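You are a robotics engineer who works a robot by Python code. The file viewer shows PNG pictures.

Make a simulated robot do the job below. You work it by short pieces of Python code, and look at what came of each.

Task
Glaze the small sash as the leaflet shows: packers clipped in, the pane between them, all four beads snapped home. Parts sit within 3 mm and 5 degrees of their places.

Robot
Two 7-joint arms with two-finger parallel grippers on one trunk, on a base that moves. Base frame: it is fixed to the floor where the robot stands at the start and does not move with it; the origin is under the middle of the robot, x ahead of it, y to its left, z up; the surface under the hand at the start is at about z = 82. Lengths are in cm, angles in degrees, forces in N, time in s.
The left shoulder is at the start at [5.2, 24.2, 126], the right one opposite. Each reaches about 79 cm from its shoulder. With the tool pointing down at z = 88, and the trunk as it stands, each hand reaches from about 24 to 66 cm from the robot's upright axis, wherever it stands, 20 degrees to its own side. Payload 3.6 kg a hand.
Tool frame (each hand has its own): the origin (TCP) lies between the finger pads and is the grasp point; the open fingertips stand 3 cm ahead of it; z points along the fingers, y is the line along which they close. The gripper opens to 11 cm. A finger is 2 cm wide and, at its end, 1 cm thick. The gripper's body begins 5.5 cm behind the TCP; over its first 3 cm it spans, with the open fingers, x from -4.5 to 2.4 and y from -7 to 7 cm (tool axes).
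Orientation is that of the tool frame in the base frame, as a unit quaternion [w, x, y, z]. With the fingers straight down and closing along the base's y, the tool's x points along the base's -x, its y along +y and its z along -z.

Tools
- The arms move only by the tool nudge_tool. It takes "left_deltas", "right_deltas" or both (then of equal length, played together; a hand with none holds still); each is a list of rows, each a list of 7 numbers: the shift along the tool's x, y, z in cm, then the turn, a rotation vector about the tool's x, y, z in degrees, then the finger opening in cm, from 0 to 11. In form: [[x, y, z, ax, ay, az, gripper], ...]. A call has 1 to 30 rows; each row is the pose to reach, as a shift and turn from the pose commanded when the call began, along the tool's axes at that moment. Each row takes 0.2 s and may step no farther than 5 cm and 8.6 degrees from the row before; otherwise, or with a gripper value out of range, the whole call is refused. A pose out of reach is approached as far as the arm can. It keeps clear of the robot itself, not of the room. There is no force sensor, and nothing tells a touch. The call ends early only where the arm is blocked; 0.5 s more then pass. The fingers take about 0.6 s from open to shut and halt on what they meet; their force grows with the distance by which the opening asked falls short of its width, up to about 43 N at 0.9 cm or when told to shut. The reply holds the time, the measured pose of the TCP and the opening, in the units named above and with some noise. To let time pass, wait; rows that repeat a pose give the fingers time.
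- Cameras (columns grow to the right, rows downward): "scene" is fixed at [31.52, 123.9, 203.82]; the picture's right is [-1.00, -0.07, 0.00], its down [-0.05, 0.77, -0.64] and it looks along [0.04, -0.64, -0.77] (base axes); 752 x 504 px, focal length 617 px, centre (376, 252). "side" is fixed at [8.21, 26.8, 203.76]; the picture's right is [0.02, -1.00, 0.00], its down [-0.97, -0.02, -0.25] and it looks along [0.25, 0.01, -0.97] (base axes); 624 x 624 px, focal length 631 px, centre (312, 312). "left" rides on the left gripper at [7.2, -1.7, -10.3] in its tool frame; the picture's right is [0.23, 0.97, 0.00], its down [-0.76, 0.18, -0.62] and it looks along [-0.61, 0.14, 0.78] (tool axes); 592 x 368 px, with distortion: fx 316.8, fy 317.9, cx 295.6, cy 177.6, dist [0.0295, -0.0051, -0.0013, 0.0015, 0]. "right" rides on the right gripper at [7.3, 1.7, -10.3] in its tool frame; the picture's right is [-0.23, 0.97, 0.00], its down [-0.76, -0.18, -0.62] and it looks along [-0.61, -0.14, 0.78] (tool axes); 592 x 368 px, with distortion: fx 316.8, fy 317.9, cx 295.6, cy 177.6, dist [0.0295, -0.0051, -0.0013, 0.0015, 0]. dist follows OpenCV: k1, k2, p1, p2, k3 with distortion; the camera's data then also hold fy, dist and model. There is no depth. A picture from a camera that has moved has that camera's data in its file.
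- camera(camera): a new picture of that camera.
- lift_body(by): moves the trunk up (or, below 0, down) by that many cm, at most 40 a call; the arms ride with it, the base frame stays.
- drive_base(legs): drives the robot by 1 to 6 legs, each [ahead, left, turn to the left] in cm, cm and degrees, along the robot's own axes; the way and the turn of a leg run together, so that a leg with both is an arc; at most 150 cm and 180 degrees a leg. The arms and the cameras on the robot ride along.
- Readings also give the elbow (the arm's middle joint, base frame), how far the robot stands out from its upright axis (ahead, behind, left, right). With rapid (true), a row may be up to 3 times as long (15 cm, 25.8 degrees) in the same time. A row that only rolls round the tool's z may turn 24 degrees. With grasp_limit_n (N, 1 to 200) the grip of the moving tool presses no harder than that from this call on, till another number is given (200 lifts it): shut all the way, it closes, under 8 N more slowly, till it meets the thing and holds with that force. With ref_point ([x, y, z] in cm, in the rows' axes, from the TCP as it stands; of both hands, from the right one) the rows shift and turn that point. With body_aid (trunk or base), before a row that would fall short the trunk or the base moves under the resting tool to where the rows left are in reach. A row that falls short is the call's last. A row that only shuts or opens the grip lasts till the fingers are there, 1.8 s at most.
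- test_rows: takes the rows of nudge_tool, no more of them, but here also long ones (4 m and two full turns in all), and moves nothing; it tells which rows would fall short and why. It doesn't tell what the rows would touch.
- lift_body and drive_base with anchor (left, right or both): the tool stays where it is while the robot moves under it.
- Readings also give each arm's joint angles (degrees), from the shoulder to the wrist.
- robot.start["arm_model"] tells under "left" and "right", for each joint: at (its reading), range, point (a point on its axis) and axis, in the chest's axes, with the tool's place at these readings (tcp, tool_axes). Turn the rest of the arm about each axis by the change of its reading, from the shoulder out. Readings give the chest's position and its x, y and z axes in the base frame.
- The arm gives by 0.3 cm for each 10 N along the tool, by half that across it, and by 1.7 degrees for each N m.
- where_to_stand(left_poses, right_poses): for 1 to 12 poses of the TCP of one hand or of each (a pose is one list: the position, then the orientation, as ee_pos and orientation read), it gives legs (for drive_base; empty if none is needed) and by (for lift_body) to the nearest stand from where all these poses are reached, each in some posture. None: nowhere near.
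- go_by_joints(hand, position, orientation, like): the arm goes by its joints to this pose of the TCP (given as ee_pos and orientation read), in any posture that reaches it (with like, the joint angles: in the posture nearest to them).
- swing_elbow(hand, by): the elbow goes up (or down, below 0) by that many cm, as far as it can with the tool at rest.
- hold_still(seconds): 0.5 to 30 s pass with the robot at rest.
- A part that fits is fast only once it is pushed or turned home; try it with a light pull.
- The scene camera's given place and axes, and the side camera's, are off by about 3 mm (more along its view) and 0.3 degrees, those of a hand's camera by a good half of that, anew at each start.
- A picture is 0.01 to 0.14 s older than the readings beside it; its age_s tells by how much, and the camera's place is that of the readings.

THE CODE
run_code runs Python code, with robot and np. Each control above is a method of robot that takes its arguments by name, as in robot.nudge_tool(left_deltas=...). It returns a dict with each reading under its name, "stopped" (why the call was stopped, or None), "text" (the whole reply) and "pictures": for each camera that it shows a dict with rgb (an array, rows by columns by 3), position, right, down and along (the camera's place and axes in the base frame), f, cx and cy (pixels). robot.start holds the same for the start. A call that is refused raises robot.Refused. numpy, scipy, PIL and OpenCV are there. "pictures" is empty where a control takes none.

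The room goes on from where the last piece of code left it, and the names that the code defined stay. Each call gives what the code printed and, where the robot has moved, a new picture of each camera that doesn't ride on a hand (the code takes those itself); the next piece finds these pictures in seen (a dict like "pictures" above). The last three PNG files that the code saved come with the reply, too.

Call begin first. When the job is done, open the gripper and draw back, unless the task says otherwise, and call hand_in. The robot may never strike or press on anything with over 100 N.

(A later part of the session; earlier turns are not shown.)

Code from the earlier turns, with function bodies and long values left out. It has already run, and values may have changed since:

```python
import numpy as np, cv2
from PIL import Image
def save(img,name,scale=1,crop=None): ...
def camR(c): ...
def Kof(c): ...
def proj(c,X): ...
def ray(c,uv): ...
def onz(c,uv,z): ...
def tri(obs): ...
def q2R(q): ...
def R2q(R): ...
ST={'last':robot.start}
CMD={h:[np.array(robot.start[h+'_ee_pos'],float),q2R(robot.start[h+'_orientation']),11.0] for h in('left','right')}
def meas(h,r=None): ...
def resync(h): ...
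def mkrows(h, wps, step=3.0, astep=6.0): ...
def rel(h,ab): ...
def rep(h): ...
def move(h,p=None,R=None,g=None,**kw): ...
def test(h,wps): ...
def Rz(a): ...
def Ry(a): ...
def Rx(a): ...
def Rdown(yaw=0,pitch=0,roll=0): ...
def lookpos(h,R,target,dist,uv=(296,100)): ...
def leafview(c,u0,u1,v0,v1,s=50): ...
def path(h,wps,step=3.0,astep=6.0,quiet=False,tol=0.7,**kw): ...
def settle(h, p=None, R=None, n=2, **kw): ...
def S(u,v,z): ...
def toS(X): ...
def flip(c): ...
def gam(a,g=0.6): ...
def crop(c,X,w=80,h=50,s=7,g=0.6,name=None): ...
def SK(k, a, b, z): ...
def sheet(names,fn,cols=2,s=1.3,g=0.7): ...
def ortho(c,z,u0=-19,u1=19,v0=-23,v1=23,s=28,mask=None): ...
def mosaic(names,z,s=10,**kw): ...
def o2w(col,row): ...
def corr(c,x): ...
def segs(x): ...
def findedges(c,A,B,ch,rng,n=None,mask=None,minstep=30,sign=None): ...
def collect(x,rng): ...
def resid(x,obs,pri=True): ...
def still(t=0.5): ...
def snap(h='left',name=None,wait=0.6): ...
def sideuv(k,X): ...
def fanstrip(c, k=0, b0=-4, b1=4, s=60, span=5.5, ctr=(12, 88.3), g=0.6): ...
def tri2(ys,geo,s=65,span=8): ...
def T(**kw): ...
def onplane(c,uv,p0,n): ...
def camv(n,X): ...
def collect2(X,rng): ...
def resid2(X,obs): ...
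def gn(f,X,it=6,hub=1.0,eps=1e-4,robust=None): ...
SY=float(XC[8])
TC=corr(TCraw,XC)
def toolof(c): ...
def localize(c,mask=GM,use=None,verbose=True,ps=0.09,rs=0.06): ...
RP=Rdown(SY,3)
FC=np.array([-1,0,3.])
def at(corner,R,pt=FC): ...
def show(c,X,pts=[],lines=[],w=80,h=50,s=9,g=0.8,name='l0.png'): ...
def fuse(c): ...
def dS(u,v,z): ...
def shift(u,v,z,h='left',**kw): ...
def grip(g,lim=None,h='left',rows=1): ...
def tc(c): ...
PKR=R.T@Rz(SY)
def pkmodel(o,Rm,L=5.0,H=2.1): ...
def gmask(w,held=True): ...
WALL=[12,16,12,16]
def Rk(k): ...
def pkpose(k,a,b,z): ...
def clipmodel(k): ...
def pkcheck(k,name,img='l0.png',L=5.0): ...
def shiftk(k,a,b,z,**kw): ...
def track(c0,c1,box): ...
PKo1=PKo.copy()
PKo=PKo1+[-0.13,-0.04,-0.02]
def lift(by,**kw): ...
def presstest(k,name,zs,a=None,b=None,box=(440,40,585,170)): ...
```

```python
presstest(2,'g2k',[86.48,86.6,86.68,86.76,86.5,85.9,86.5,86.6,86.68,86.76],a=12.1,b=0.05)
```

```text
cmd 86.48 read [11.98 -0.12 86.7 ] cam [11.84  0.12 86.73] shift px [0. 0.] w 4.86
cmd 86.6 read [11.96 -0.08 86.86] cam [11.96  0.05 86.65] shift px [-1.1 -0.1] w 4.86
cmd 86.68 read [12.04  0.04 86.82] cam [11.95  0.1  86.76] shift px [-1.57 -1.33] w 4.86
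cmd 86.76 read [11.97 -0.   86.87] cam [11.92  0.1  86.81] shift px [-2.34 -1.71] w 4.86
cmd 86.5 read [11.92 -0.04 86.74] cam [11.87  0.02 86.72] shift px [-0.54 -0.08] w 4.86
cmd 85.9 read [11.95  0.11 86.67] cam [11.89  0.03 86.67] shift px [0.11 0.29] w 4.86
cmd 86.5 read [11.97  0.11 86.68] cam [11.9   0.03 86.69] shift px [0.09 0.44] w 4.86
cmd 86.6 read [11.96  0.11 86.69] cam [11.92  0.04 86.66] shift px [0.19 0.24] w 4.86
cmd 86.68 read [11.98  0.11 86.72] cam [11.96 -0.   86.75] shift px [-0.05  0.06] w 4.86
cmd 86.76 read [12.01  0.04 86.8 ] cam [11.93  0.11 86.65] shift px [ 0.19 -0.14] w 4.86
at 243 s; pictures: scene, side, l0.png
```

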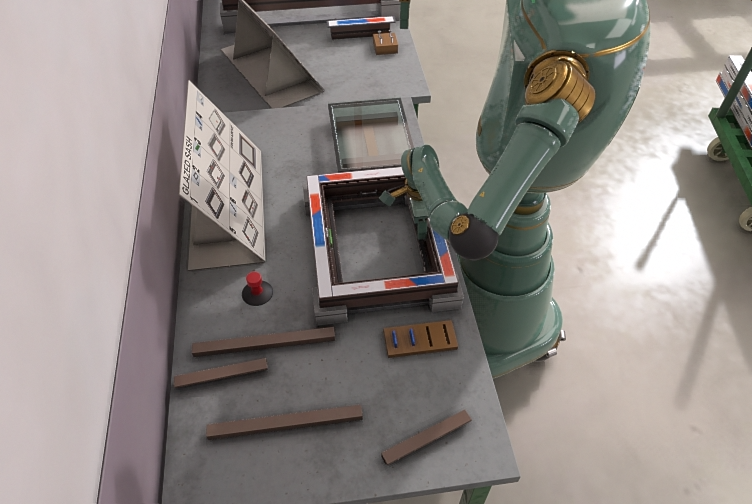

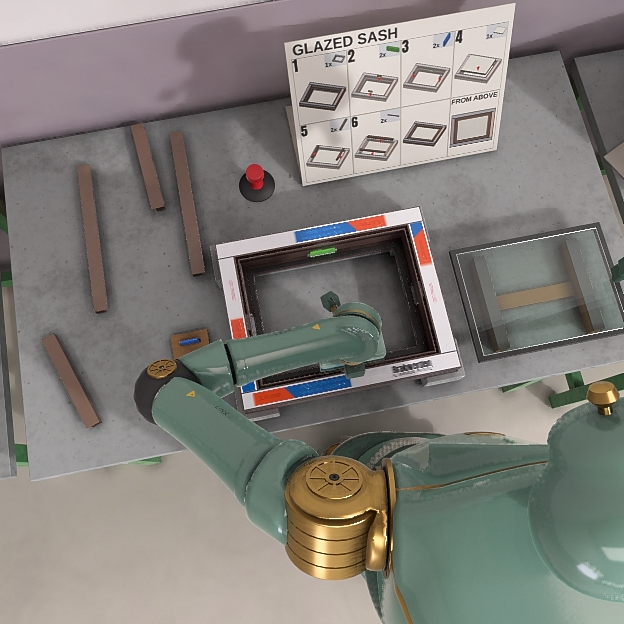

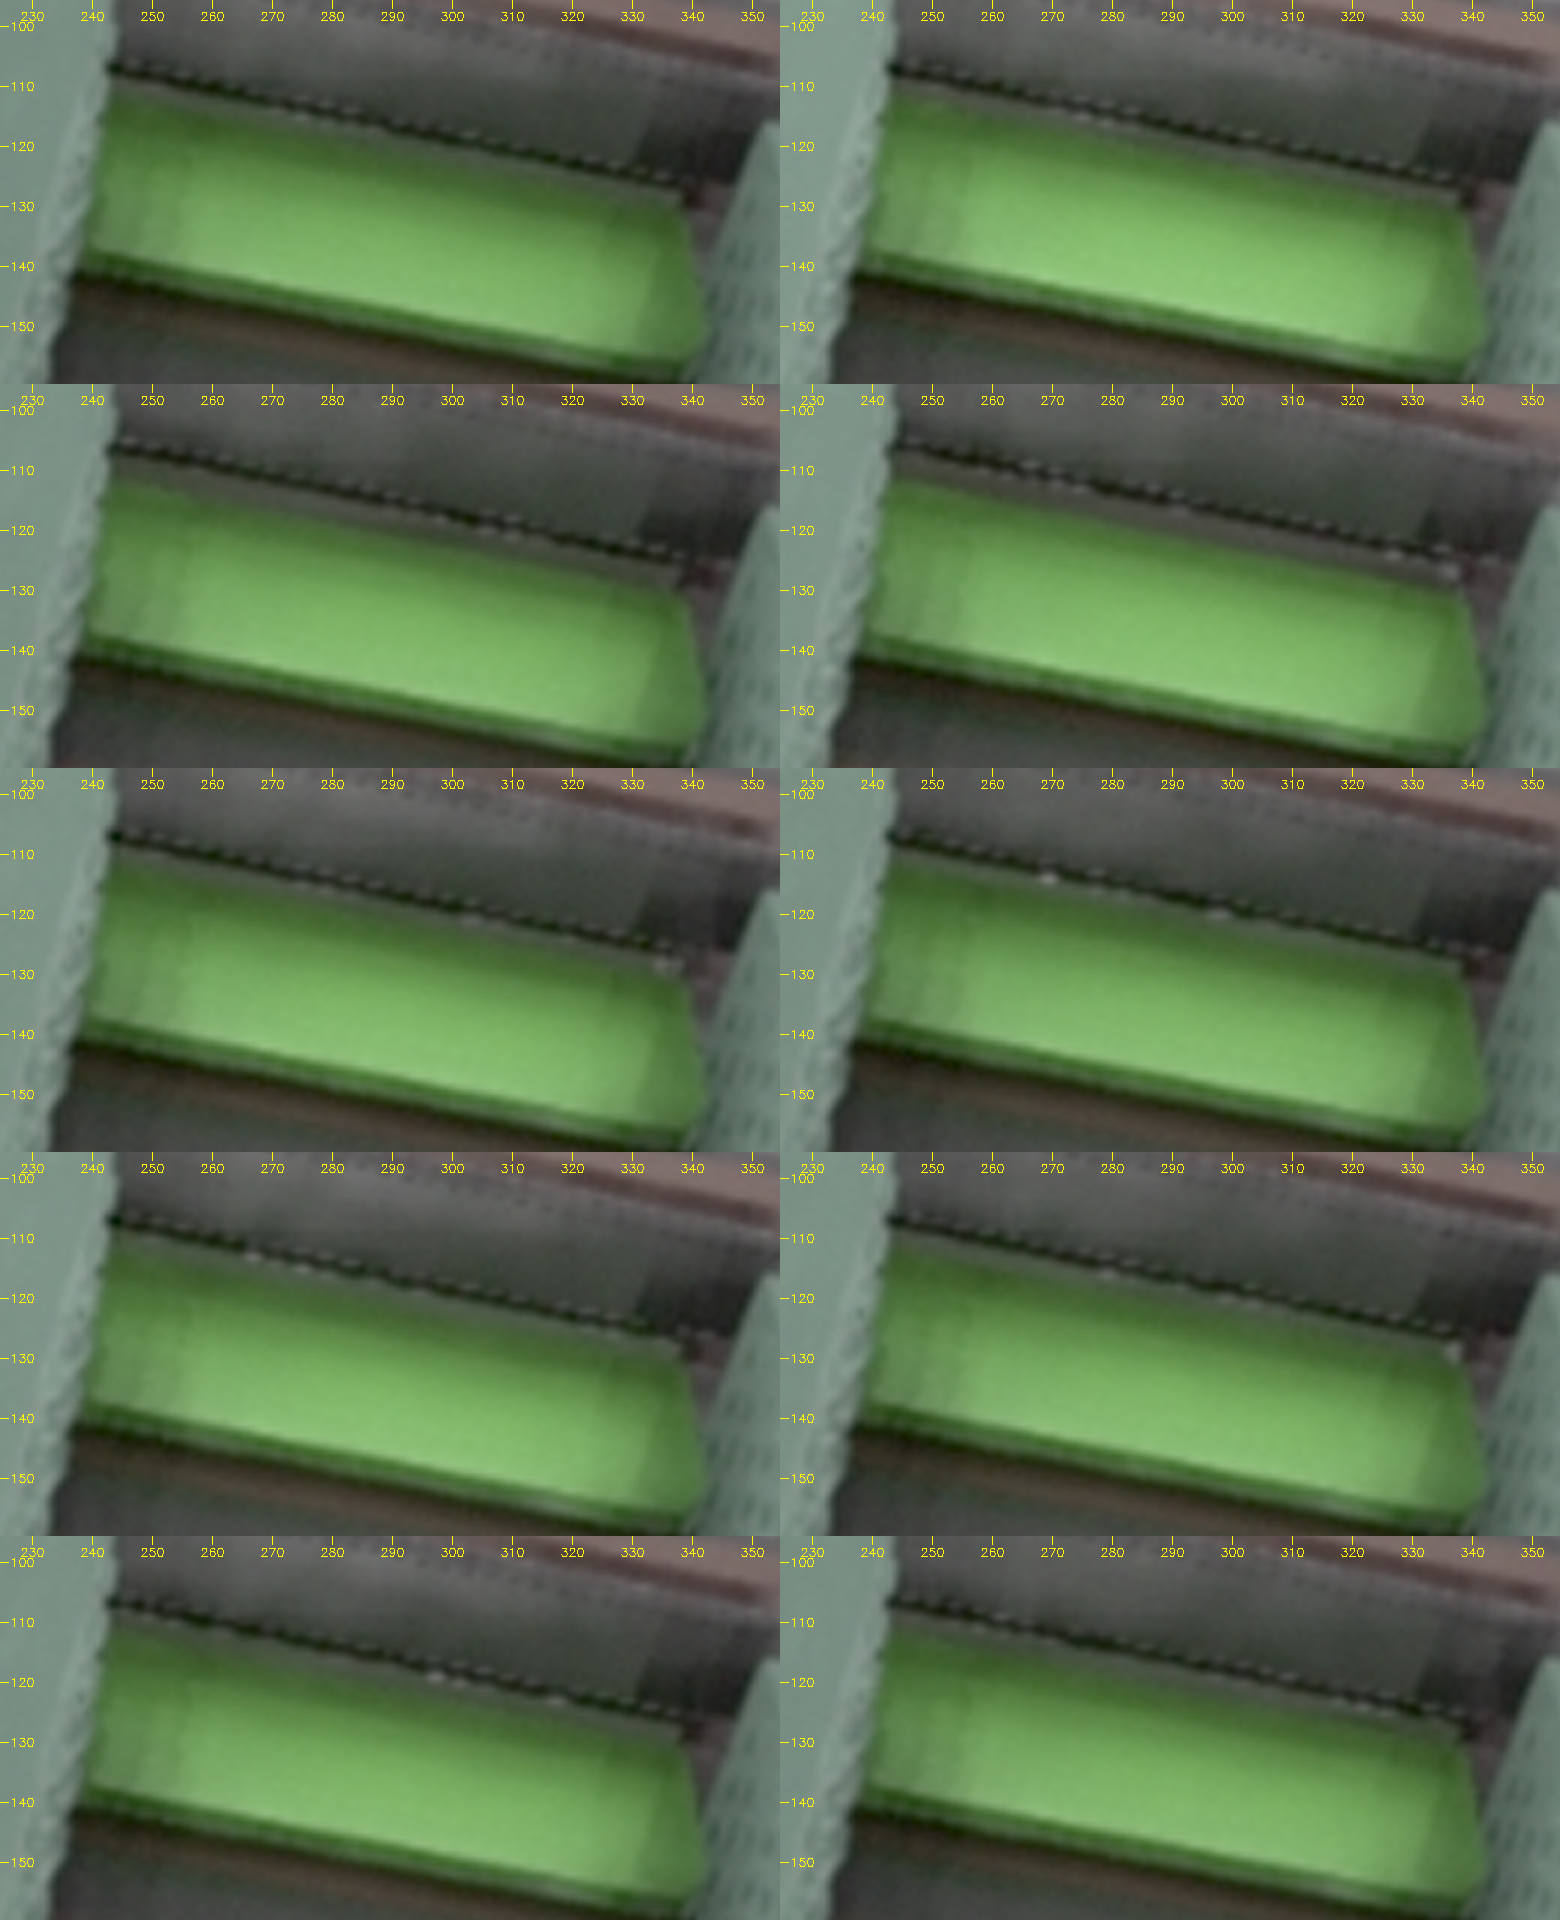

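```python
presstest(2,'g2l',[86.5,85.9,86.5],a=12.08,b=0.05)
grip(6.6)
shiftk(2,-0.5,0,1.5,step=0.5,quiet=True); shiftk(2,-1,0,4,step=1.5,quiet=True)
move('left',SK(2,12,1.5,96.5),Rdown(SY-180,-12),g=11,step=2,astep=4)
c=localize(snap('left','g2m'))
def inspect(k,c,name='l0.png'):
    X=SK(k,WALL[k],0,87.5)
    a=show(c,X,lines=pkmodel(SK(k,WALL[k],0,86.62),Rk(k),[5,3.6][k%2],2.0),w=70,h=32,s=10,name=None)
    b=crop(c,X,70,32,10)[0]
    Image.fromarray(np.vstack([a,b])).save(name)
inspect(2,c)
move('left',S(-2,3,102),Rdown(SY-180,0),step=2,quiet=True)
move('left',S(0,3,102),Rdown(SY-90,0),step=2,quiet=True)
move('left',S(0,10,102),Rdown(SY,0),step=2,quiet=True)
move('left',S(-4,28.4,100),RP,step=2,g=5.2,quiet=True)
move('left',at(S(-3.88,28.5,85.8),RP),RP,step=1.5)
c=fuse(snap('left','b2a')); p,R=toolof(c); print('finger corner',toS(p+R@FC))
show(c,S(-4,28.4,84.5),pts=[S(-4.4,28.47+b,83.42) for b in(-2.0,2.0)],name='l1.png',h=40)
```

```text
cmd 86.5 read [11.97  0.05 86.72] cam [11.92  0.11 86.68] shift px [0. 0.] w 4.86
cmd 85.9 read [11.97  0.06 86.71] cam [11.85  0.08 86.61] shift px [0.17 0.29] w 4.86
cmd 86.5 read [11.95  0.04 86.73] cam [11.98  0.06 86.75] shift px [-0.61  0.14] w 4.86
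width 6.57 None
left pos [27.38 18.81 96.58] err [0.1  0.21 0.08] rot err [-0.16  0.09 -0.02] w 11.02 j [47.6, 50.7, -85.7, 138.0, 72.8, -112.1, -44.9] stop None
loc [(1, 28), (3, 11), (5, 18), (7, 7), (16, 8), (17, 8)] dx [-0.11  0.05  0.06  0.02  0.   -0.04] res 0.11
left pos [27.65 49.28 88.86] err [ 0.05 -0.12  0.12] rot err [-0.23  0.21 -0.08] w 5.19 j [46.7, 85.5, -91.0, 103.1, 83.0, -50.3, 52.2] stop None
finger corner [-3.9  28.34 85.92]
at 267 s; pictures: scene, side, l0.png, l1.png
```

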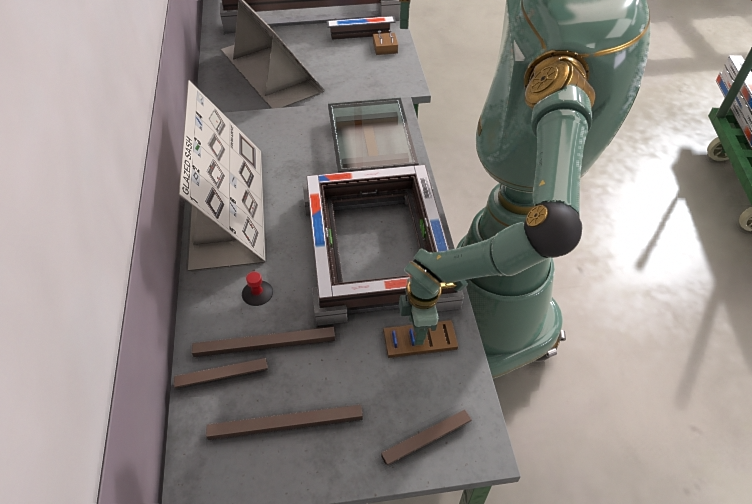

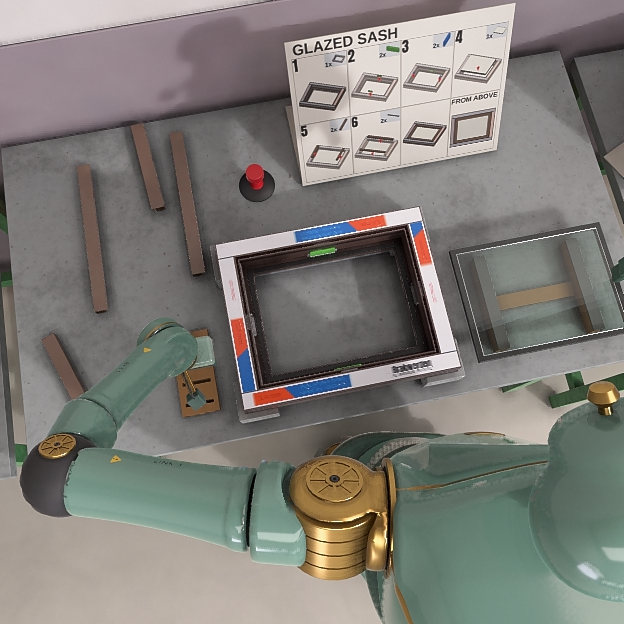

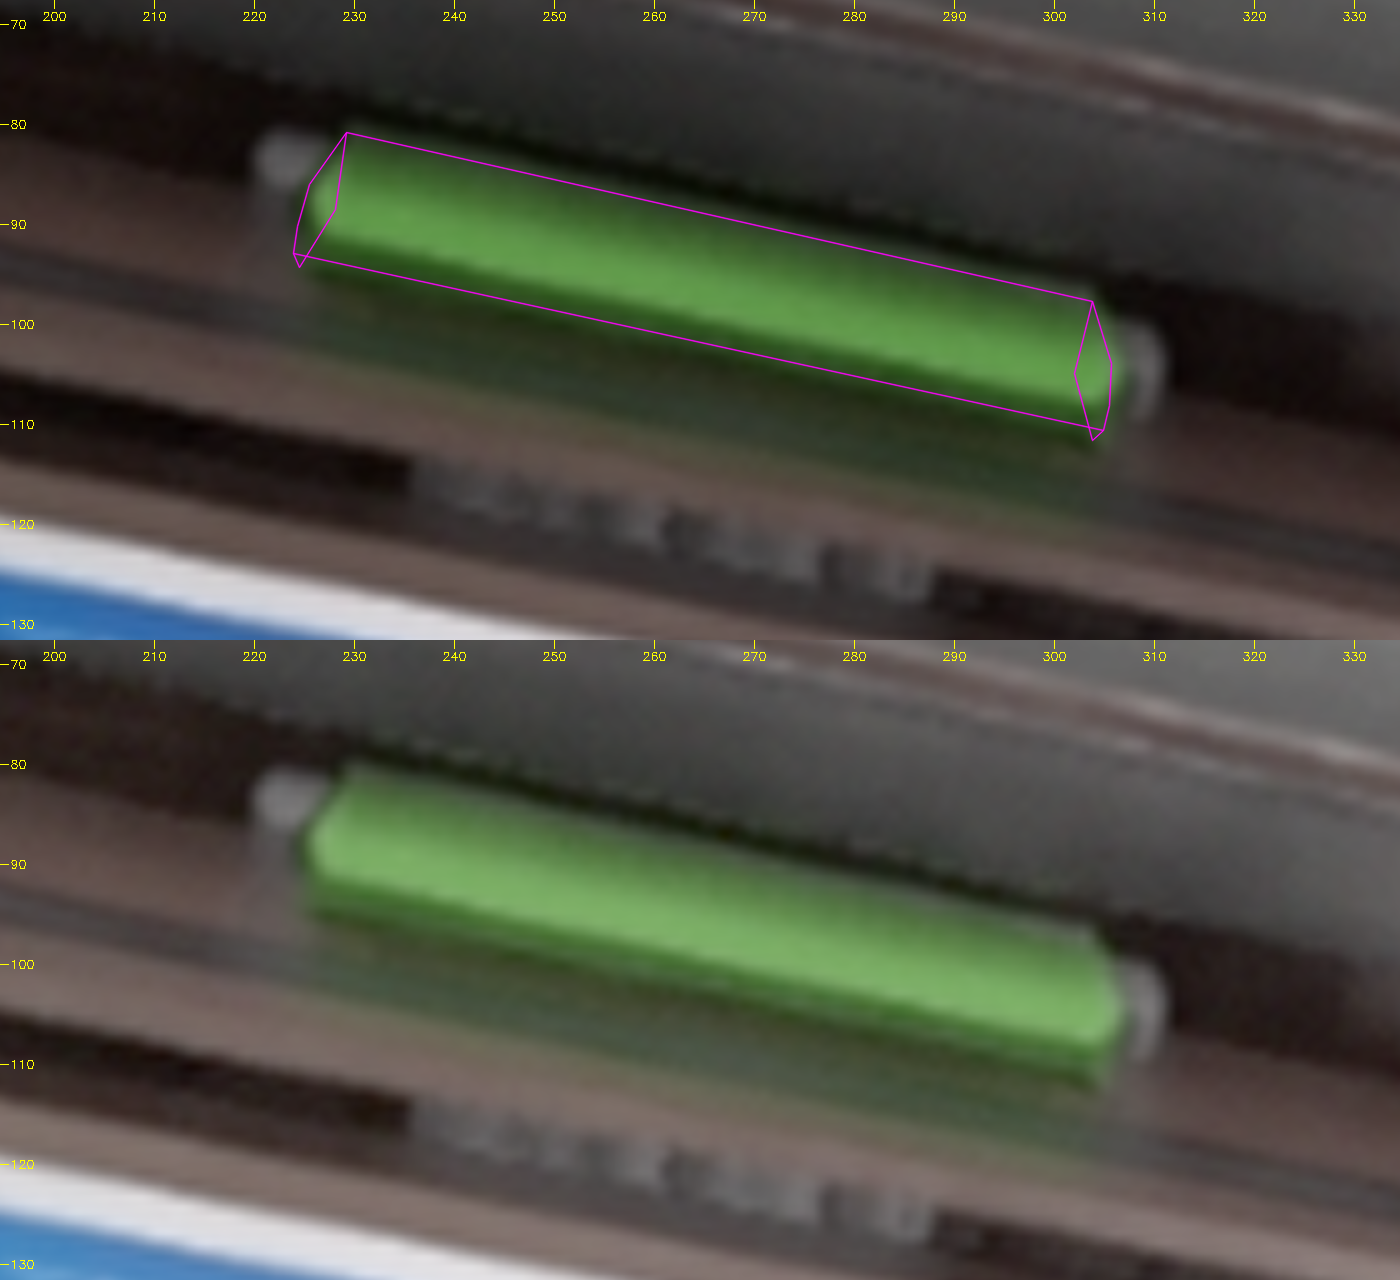

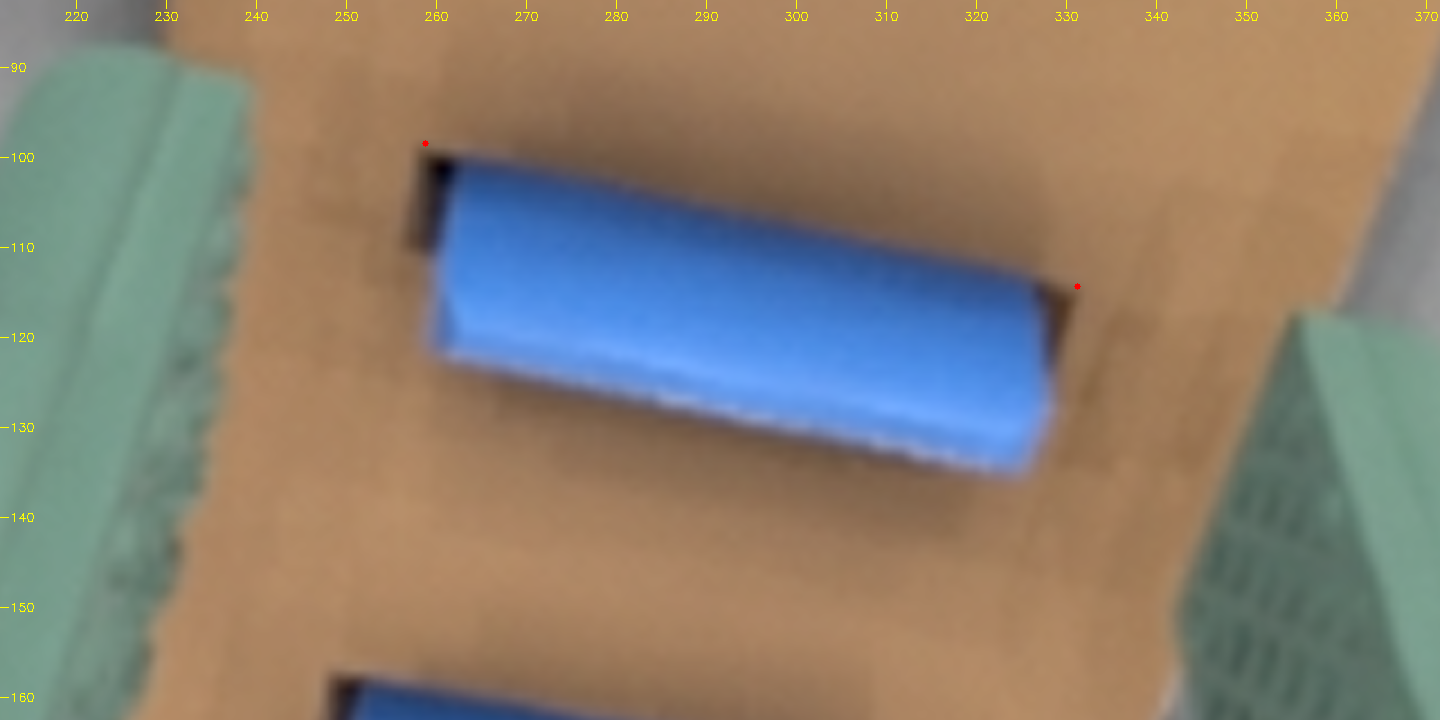

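```python
def grabpk(c,corners,name):
    p,R=toolof(c); fc=toS(p+R@FC)
    sl=toS(onz(c,corners,83.42)); print(sl,np.linalg.norm(sl[0]-sl[1]))
    d=np.array([sl[:,0].mean()+0.60,sl[:,1].mean(),84.05])-fc; print('shift',d)
    shift(*d,step=0.5)
    grip(0,35)
    cg=fuse(snap('left',name+'c')); p,R=toolof(cg); print('finger corner',toS(p+R@FC),ST['last']['left_width'])
    a=crop(cg,cg['position']+ray(cg,(290,130))[0]*16,75,35,9,0.8)[0]
    shift(0,0,1.5,step=0.4,quiet=True); shift(0,0,12,step=2,quiet=True)
    move('left',S(-2,5,101),RP,step=2.5)
    c=snap('left',name+'d')
    b=show(tc(c),TC['position']+ray(TC,(290,130))[0]*16,lines=pkmodel(PKo1,PKR,3.6,2.0),w=75,h=35,name=None)
    Image.fromarray(np.vstack([a,b])).save('l0.png')
grabpk(c,[(258.3,99),(331.2,115.2)],'b2')
```

```text
[[-4.36 26.45 83.42]
 [-4.35 30.48 83.42]] 4.034423201826153
shift [ 0.15  0.13 -1.87]
left pos [27.87 49.6  86.93] err [0.15 0.04 0.06] rot err [-0.23  0.21 -0.08] w 5.19 j [45.2, 82.8, -91.6, 99.2, 82.3, -47.7, 50.9] stop None
width 3.5 None
finger corner [-3.67 28.69 83.91] 3.5
left pos [ 35.82  27.24 101.1 ] err [0.18 0.13 0.1 ] rot err [-0.31 -0.15  0.03] w 3.5 j [60.1, 63.0, -76.3, 124.6, 97.4, -101.2, 104.7] stop None
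at 277 s; pictures: scene, side, l0.png
```

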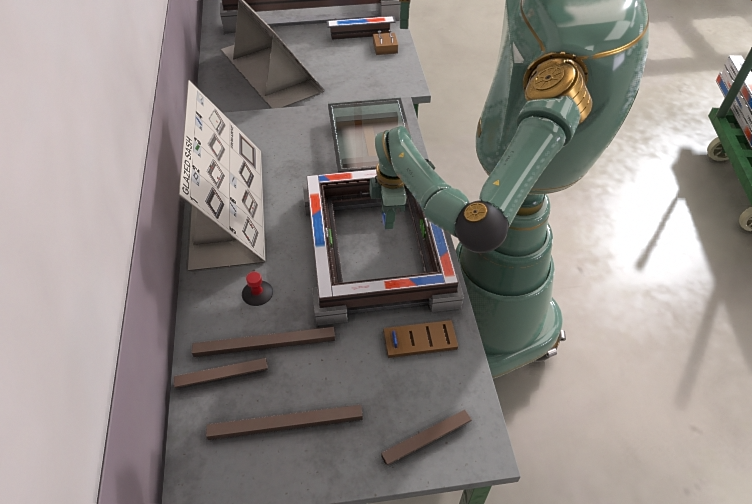

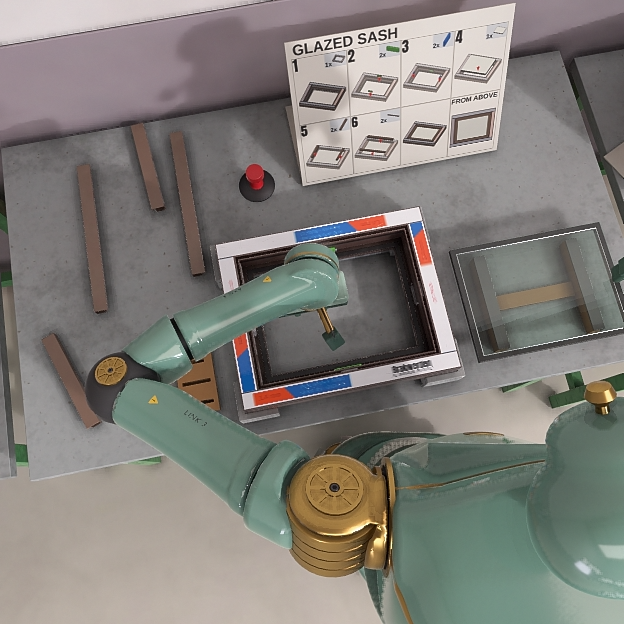

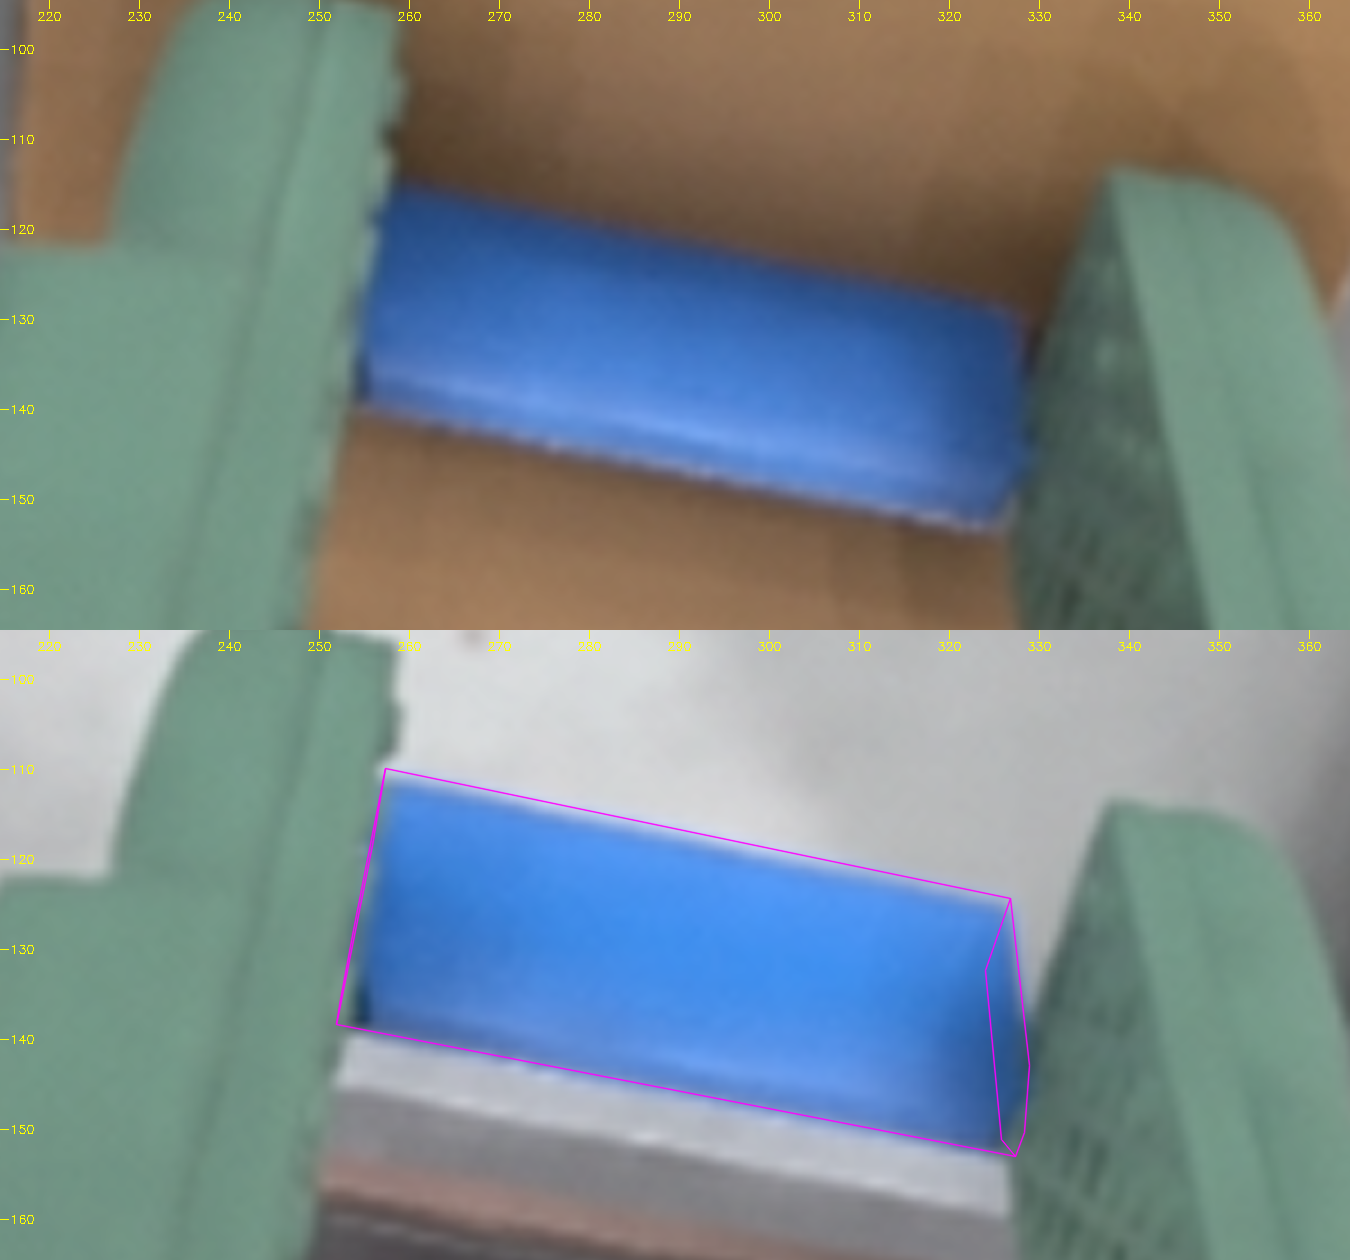

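```python
PKo=PKo1+[-0.01,0,-0.09]
move('left',S(0,0,102),Rdown(SY-90,3),step=2)
p,R=pkpose(1,14.5,0,93); p2,_=pkpose(1,15.3,0,89)
t=test('left',[(p,R,None),(p2,R,None),(p2+[0,-1,-3],R,None)])
if 'every' in t['text']:
    move('left',p,R,step=2); move('left',p2,R,step=1)
    c,m,o=pkcheck(1,'b2e',L=3.6)
```

```text
left pos [ 38.79  22.77 102.14] err [0.12 0.11 0.14] rot err [-0.28  0.14  0.11] w 3.5 j [61.0, 53.3, -72.3, 117.2, 104.3, -106.4, 17.1] stop None
every row is in reach
left pos [41.53  9.6  97.25] err [-0.06  0.02  0.15] rot err [0.15 0.06 0.05] w 3.5 j [61.0, 28.7, -78.5, 100.8, 95.8, -106.1, 24.9] stop None
left pos [41.84  8.66 93.13] err [ 0.08 -0.14  0.03] rot err [-0.01  0.04  0.05] w 3.5 j [56.7, 25.8, -78.0, 95.3, 89.7, -102.4, 20.7] stop None
loc [(0, 7), (3, 15), (4, 5), (9, 1)] dx [-0.05 -0.02  0.02 -0.    0.01 -0.01] res 0.11
packer at [15.28  0.11 89.08] cmd [15.3 -0.  89. ] read [15.46  0.04 89.05] rot [ 0.08 -0.09  0.04] w 3.5
at 285 s; pictures: scene, side, l0.png
```

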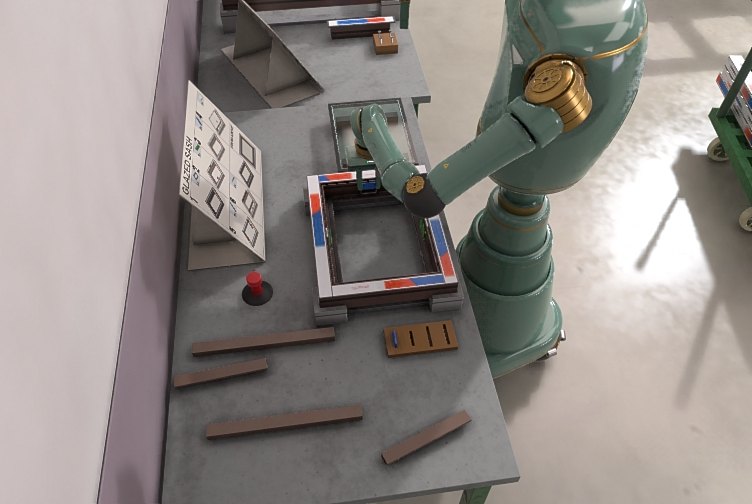

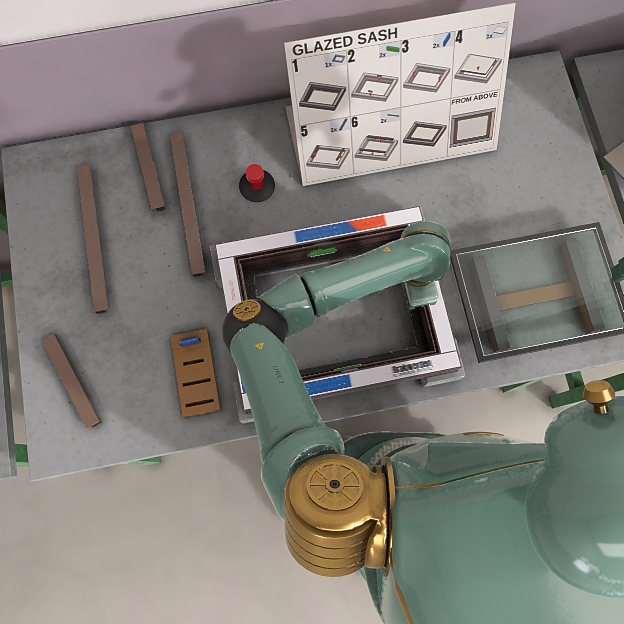

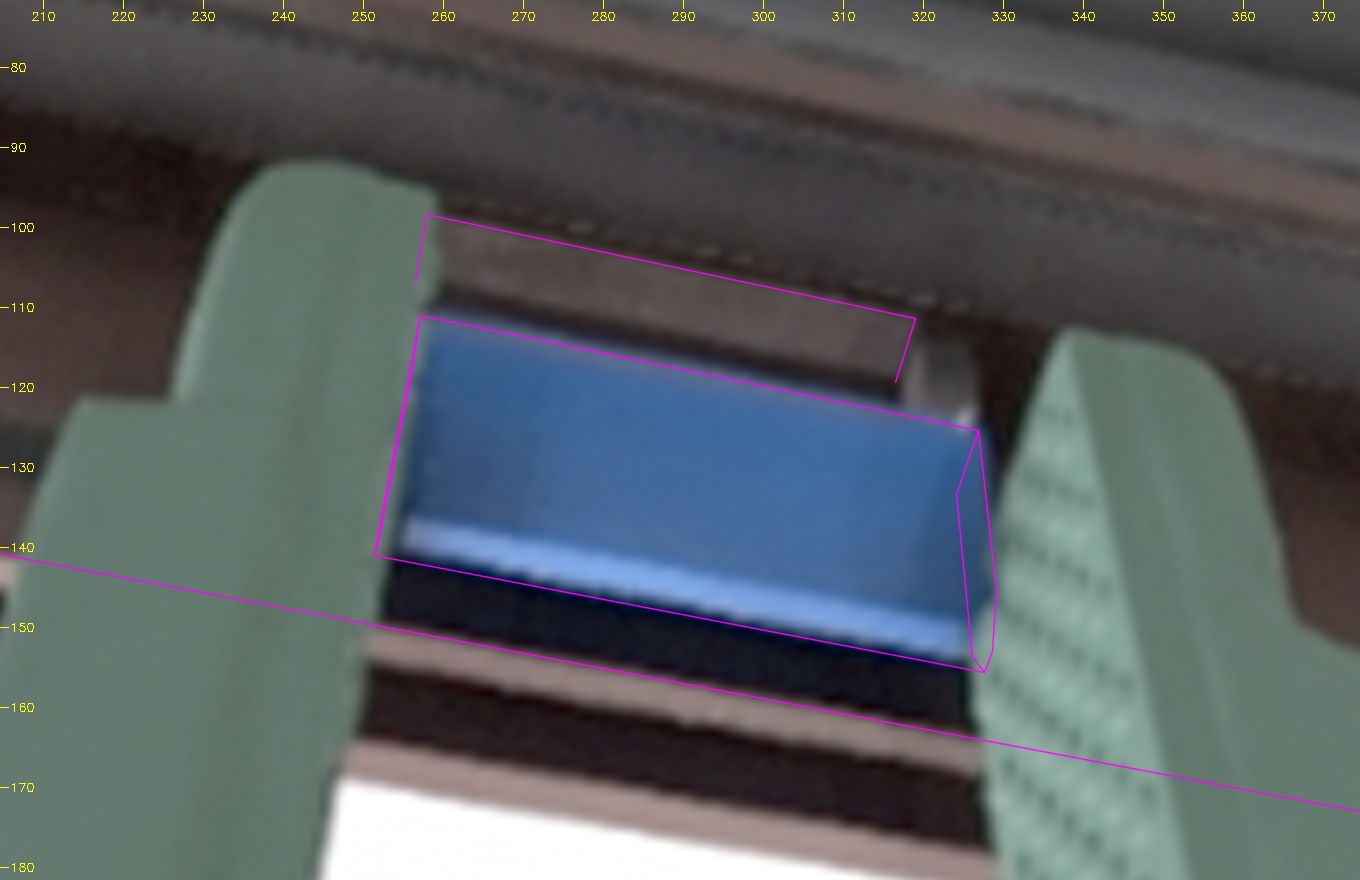

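```python
shiftk(1,0.64,-0.1,-1.25,step=0.3,quiet=True)
c,m,o=pkcheck(1,'b2f',L=3.6)
```

```text
loc [(0, 4), (3, 14), (4, 3), (12, 4)] dx [ 0.02  0.12 -0.    0.01 -0.    0.  ] res 0.11
packer at [15.92 -0.05 87.79] cmd [15.94 -0.1  87.75] read [15.91 -0.08 87.84] rot [ 0.   -0.01 -0.  ] w 3.5
at 287 s; pictures: scene, side, l0.png
```

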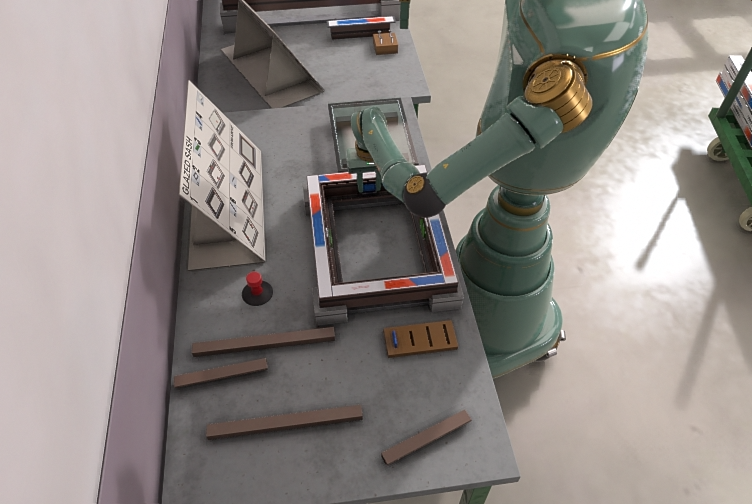

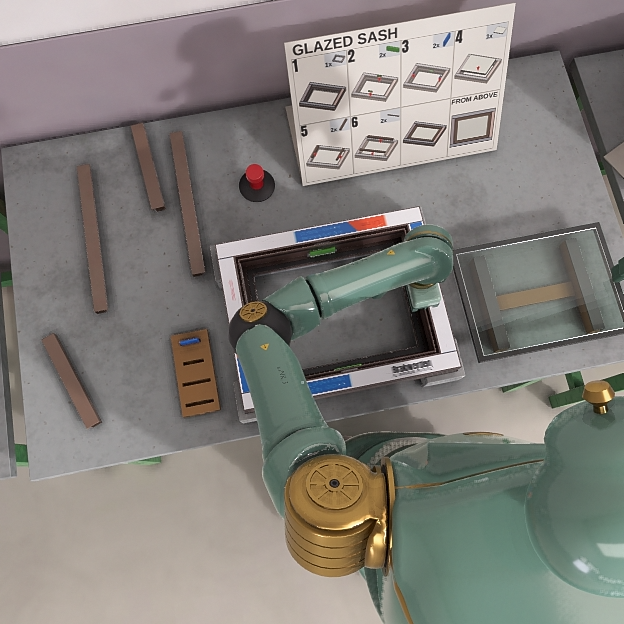

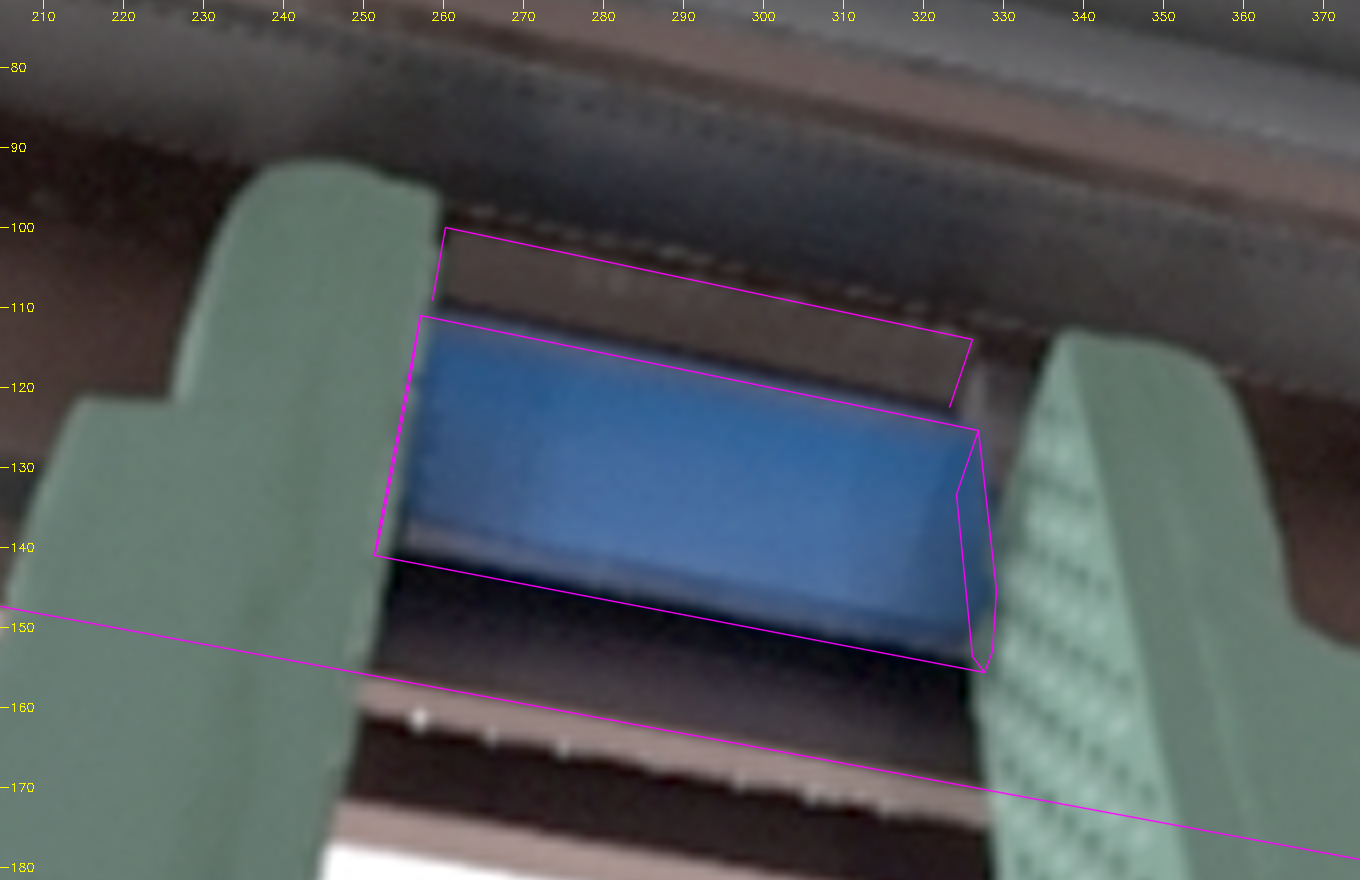

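```python
presstest(1,'b2h',[87.1,86.95,86.8,86.65,86.05,86.7,86.85,86.93,86.1,86.75],a=16.0,b=-0.07)
```

```text
cmd 87.1 read [16.05 -0.02 87.19] cam [15.96  0.01 87.19] shift px [0. 0.] w 3.5
cmd 86.95 read [15.95  0.01 87.02] cam [15.93 -0.   86.92] shift px [1.95 1.6 ] w 3.5
cmd 86.8 read [15.94 -0.06 86.77] cam [15.96 -0.04 86.85] shift px [3.89 3.57] w 3.5
cmd 86.65 read [15.95 -0.04 86.75] cam [15.96 -0.02 86.83] shift px [3.77 3.98] w 3.5
cmd 86.05 read [15.95 -0.05 86.75] cam [15.9   0.02 86.91] shift px [3.64 3.82] w 3.5
cmd 86.7 read [15.95 -0.05 86.75] cam [15.9   0.01 86.91] shift px [3.44 3.79] w 3.5
cmd 86.85 read [15.95 -0.07 86.75] cam [15.91 -0.   86.91] shift px [3.42 3.99] w 3.5
cmd 86.93 read [15.9  -0.07 86.99] cam [15.94  0.   86.96] shift px [1.67 1.76] w 3.5
cmd 86.1 read [15.93 -0.07 86.7 ] cam [15.96 -0.11 86.8 ] shift px [4.36 3.73] w 3.5
cmd 86.75 read [15.94 -0.03 86.72] cam [15.89  0.01 86.77] shift px [3.35 3.75] w 3.5
at 303 s; pictures: scene, side, l0.png
```

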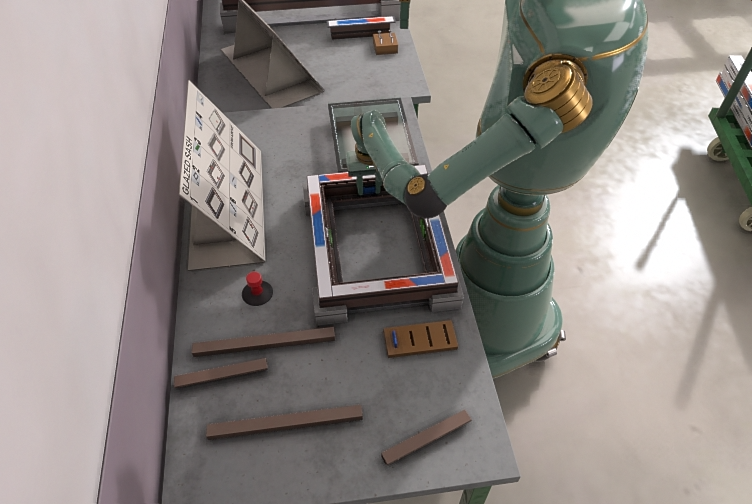

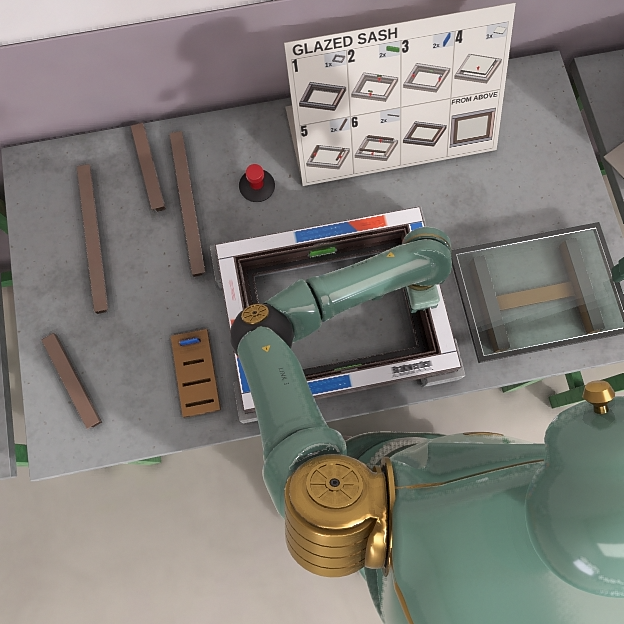

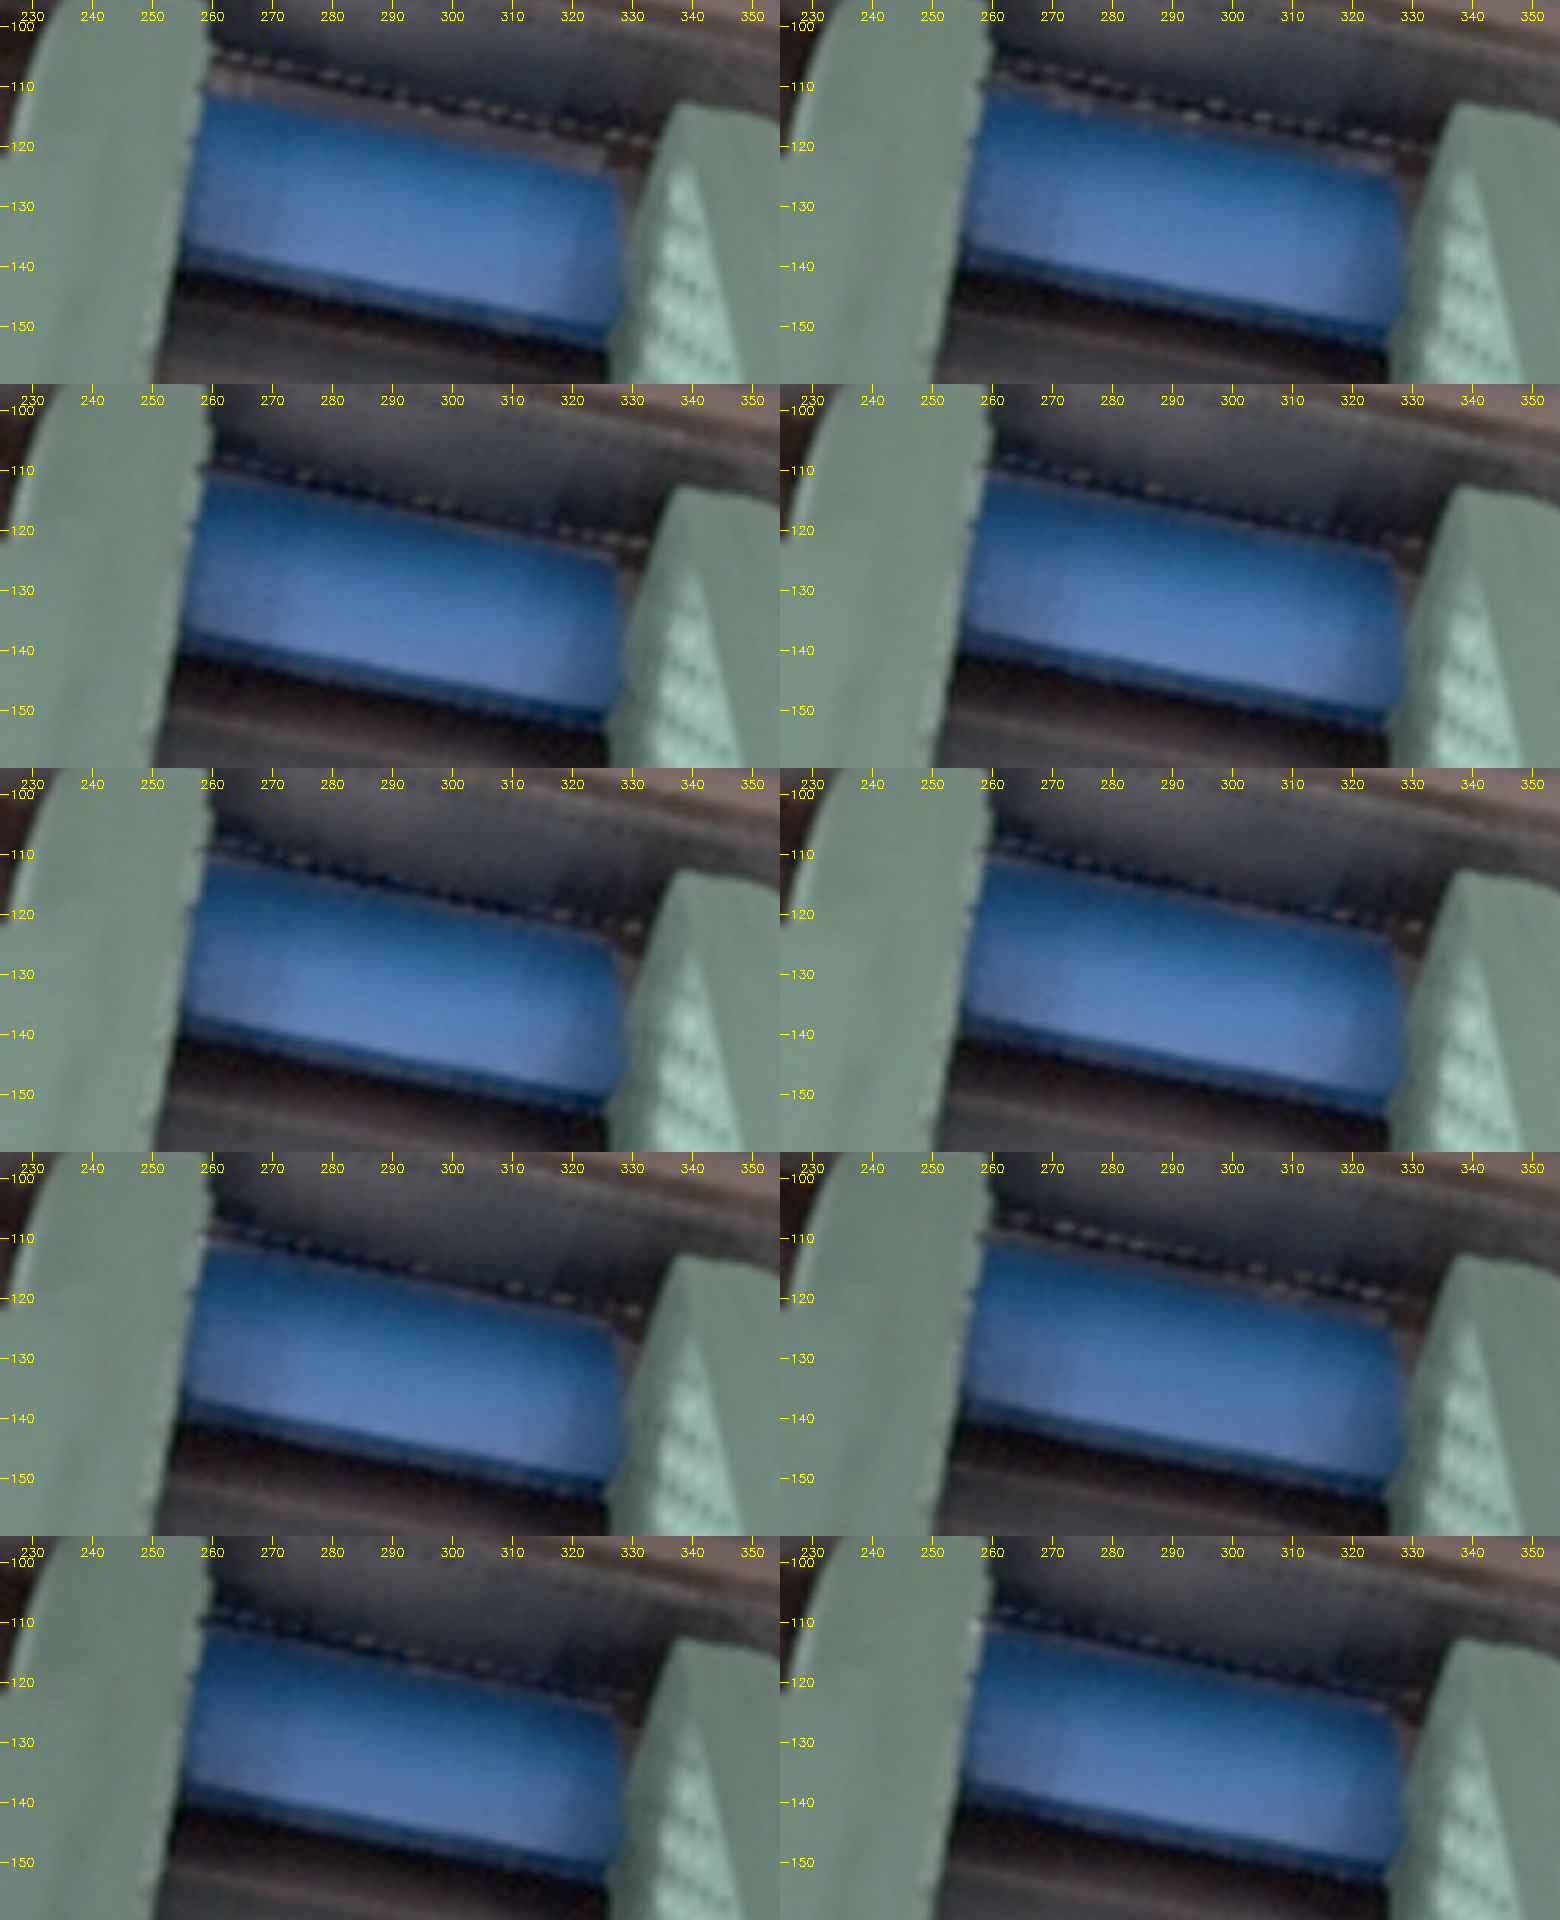

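```python
def lighttest(k,name,lim=2,dz=0.45,box=(440,40,585,170),img='l0.png'):
    grip(0,lim); c0=snap('left',name+'0')
    shiftk(k,0,0,dz,step=0.1,quiet=True); c1=snap('left',name+'1')
    print('scene shift',track(c0,c1,box),'packer shift',track(c0,c1,(268,105,318,150)),'w',ST['last']['left_width'])
    Image.fromarray(np.hstack([crop(c,c['position']+ray(c,(290,128))[0]*16,55,35,7,0.6)[0] for c in(c0,c1)])).save(img)
lighttest(1,'b2i')
```

```text
width 3.59 None
scene shift [-3.08 -4.04] packer shift [-0.1  -0.52] w 3.59
at 306 s; pictures: scene, side, l0.png
```

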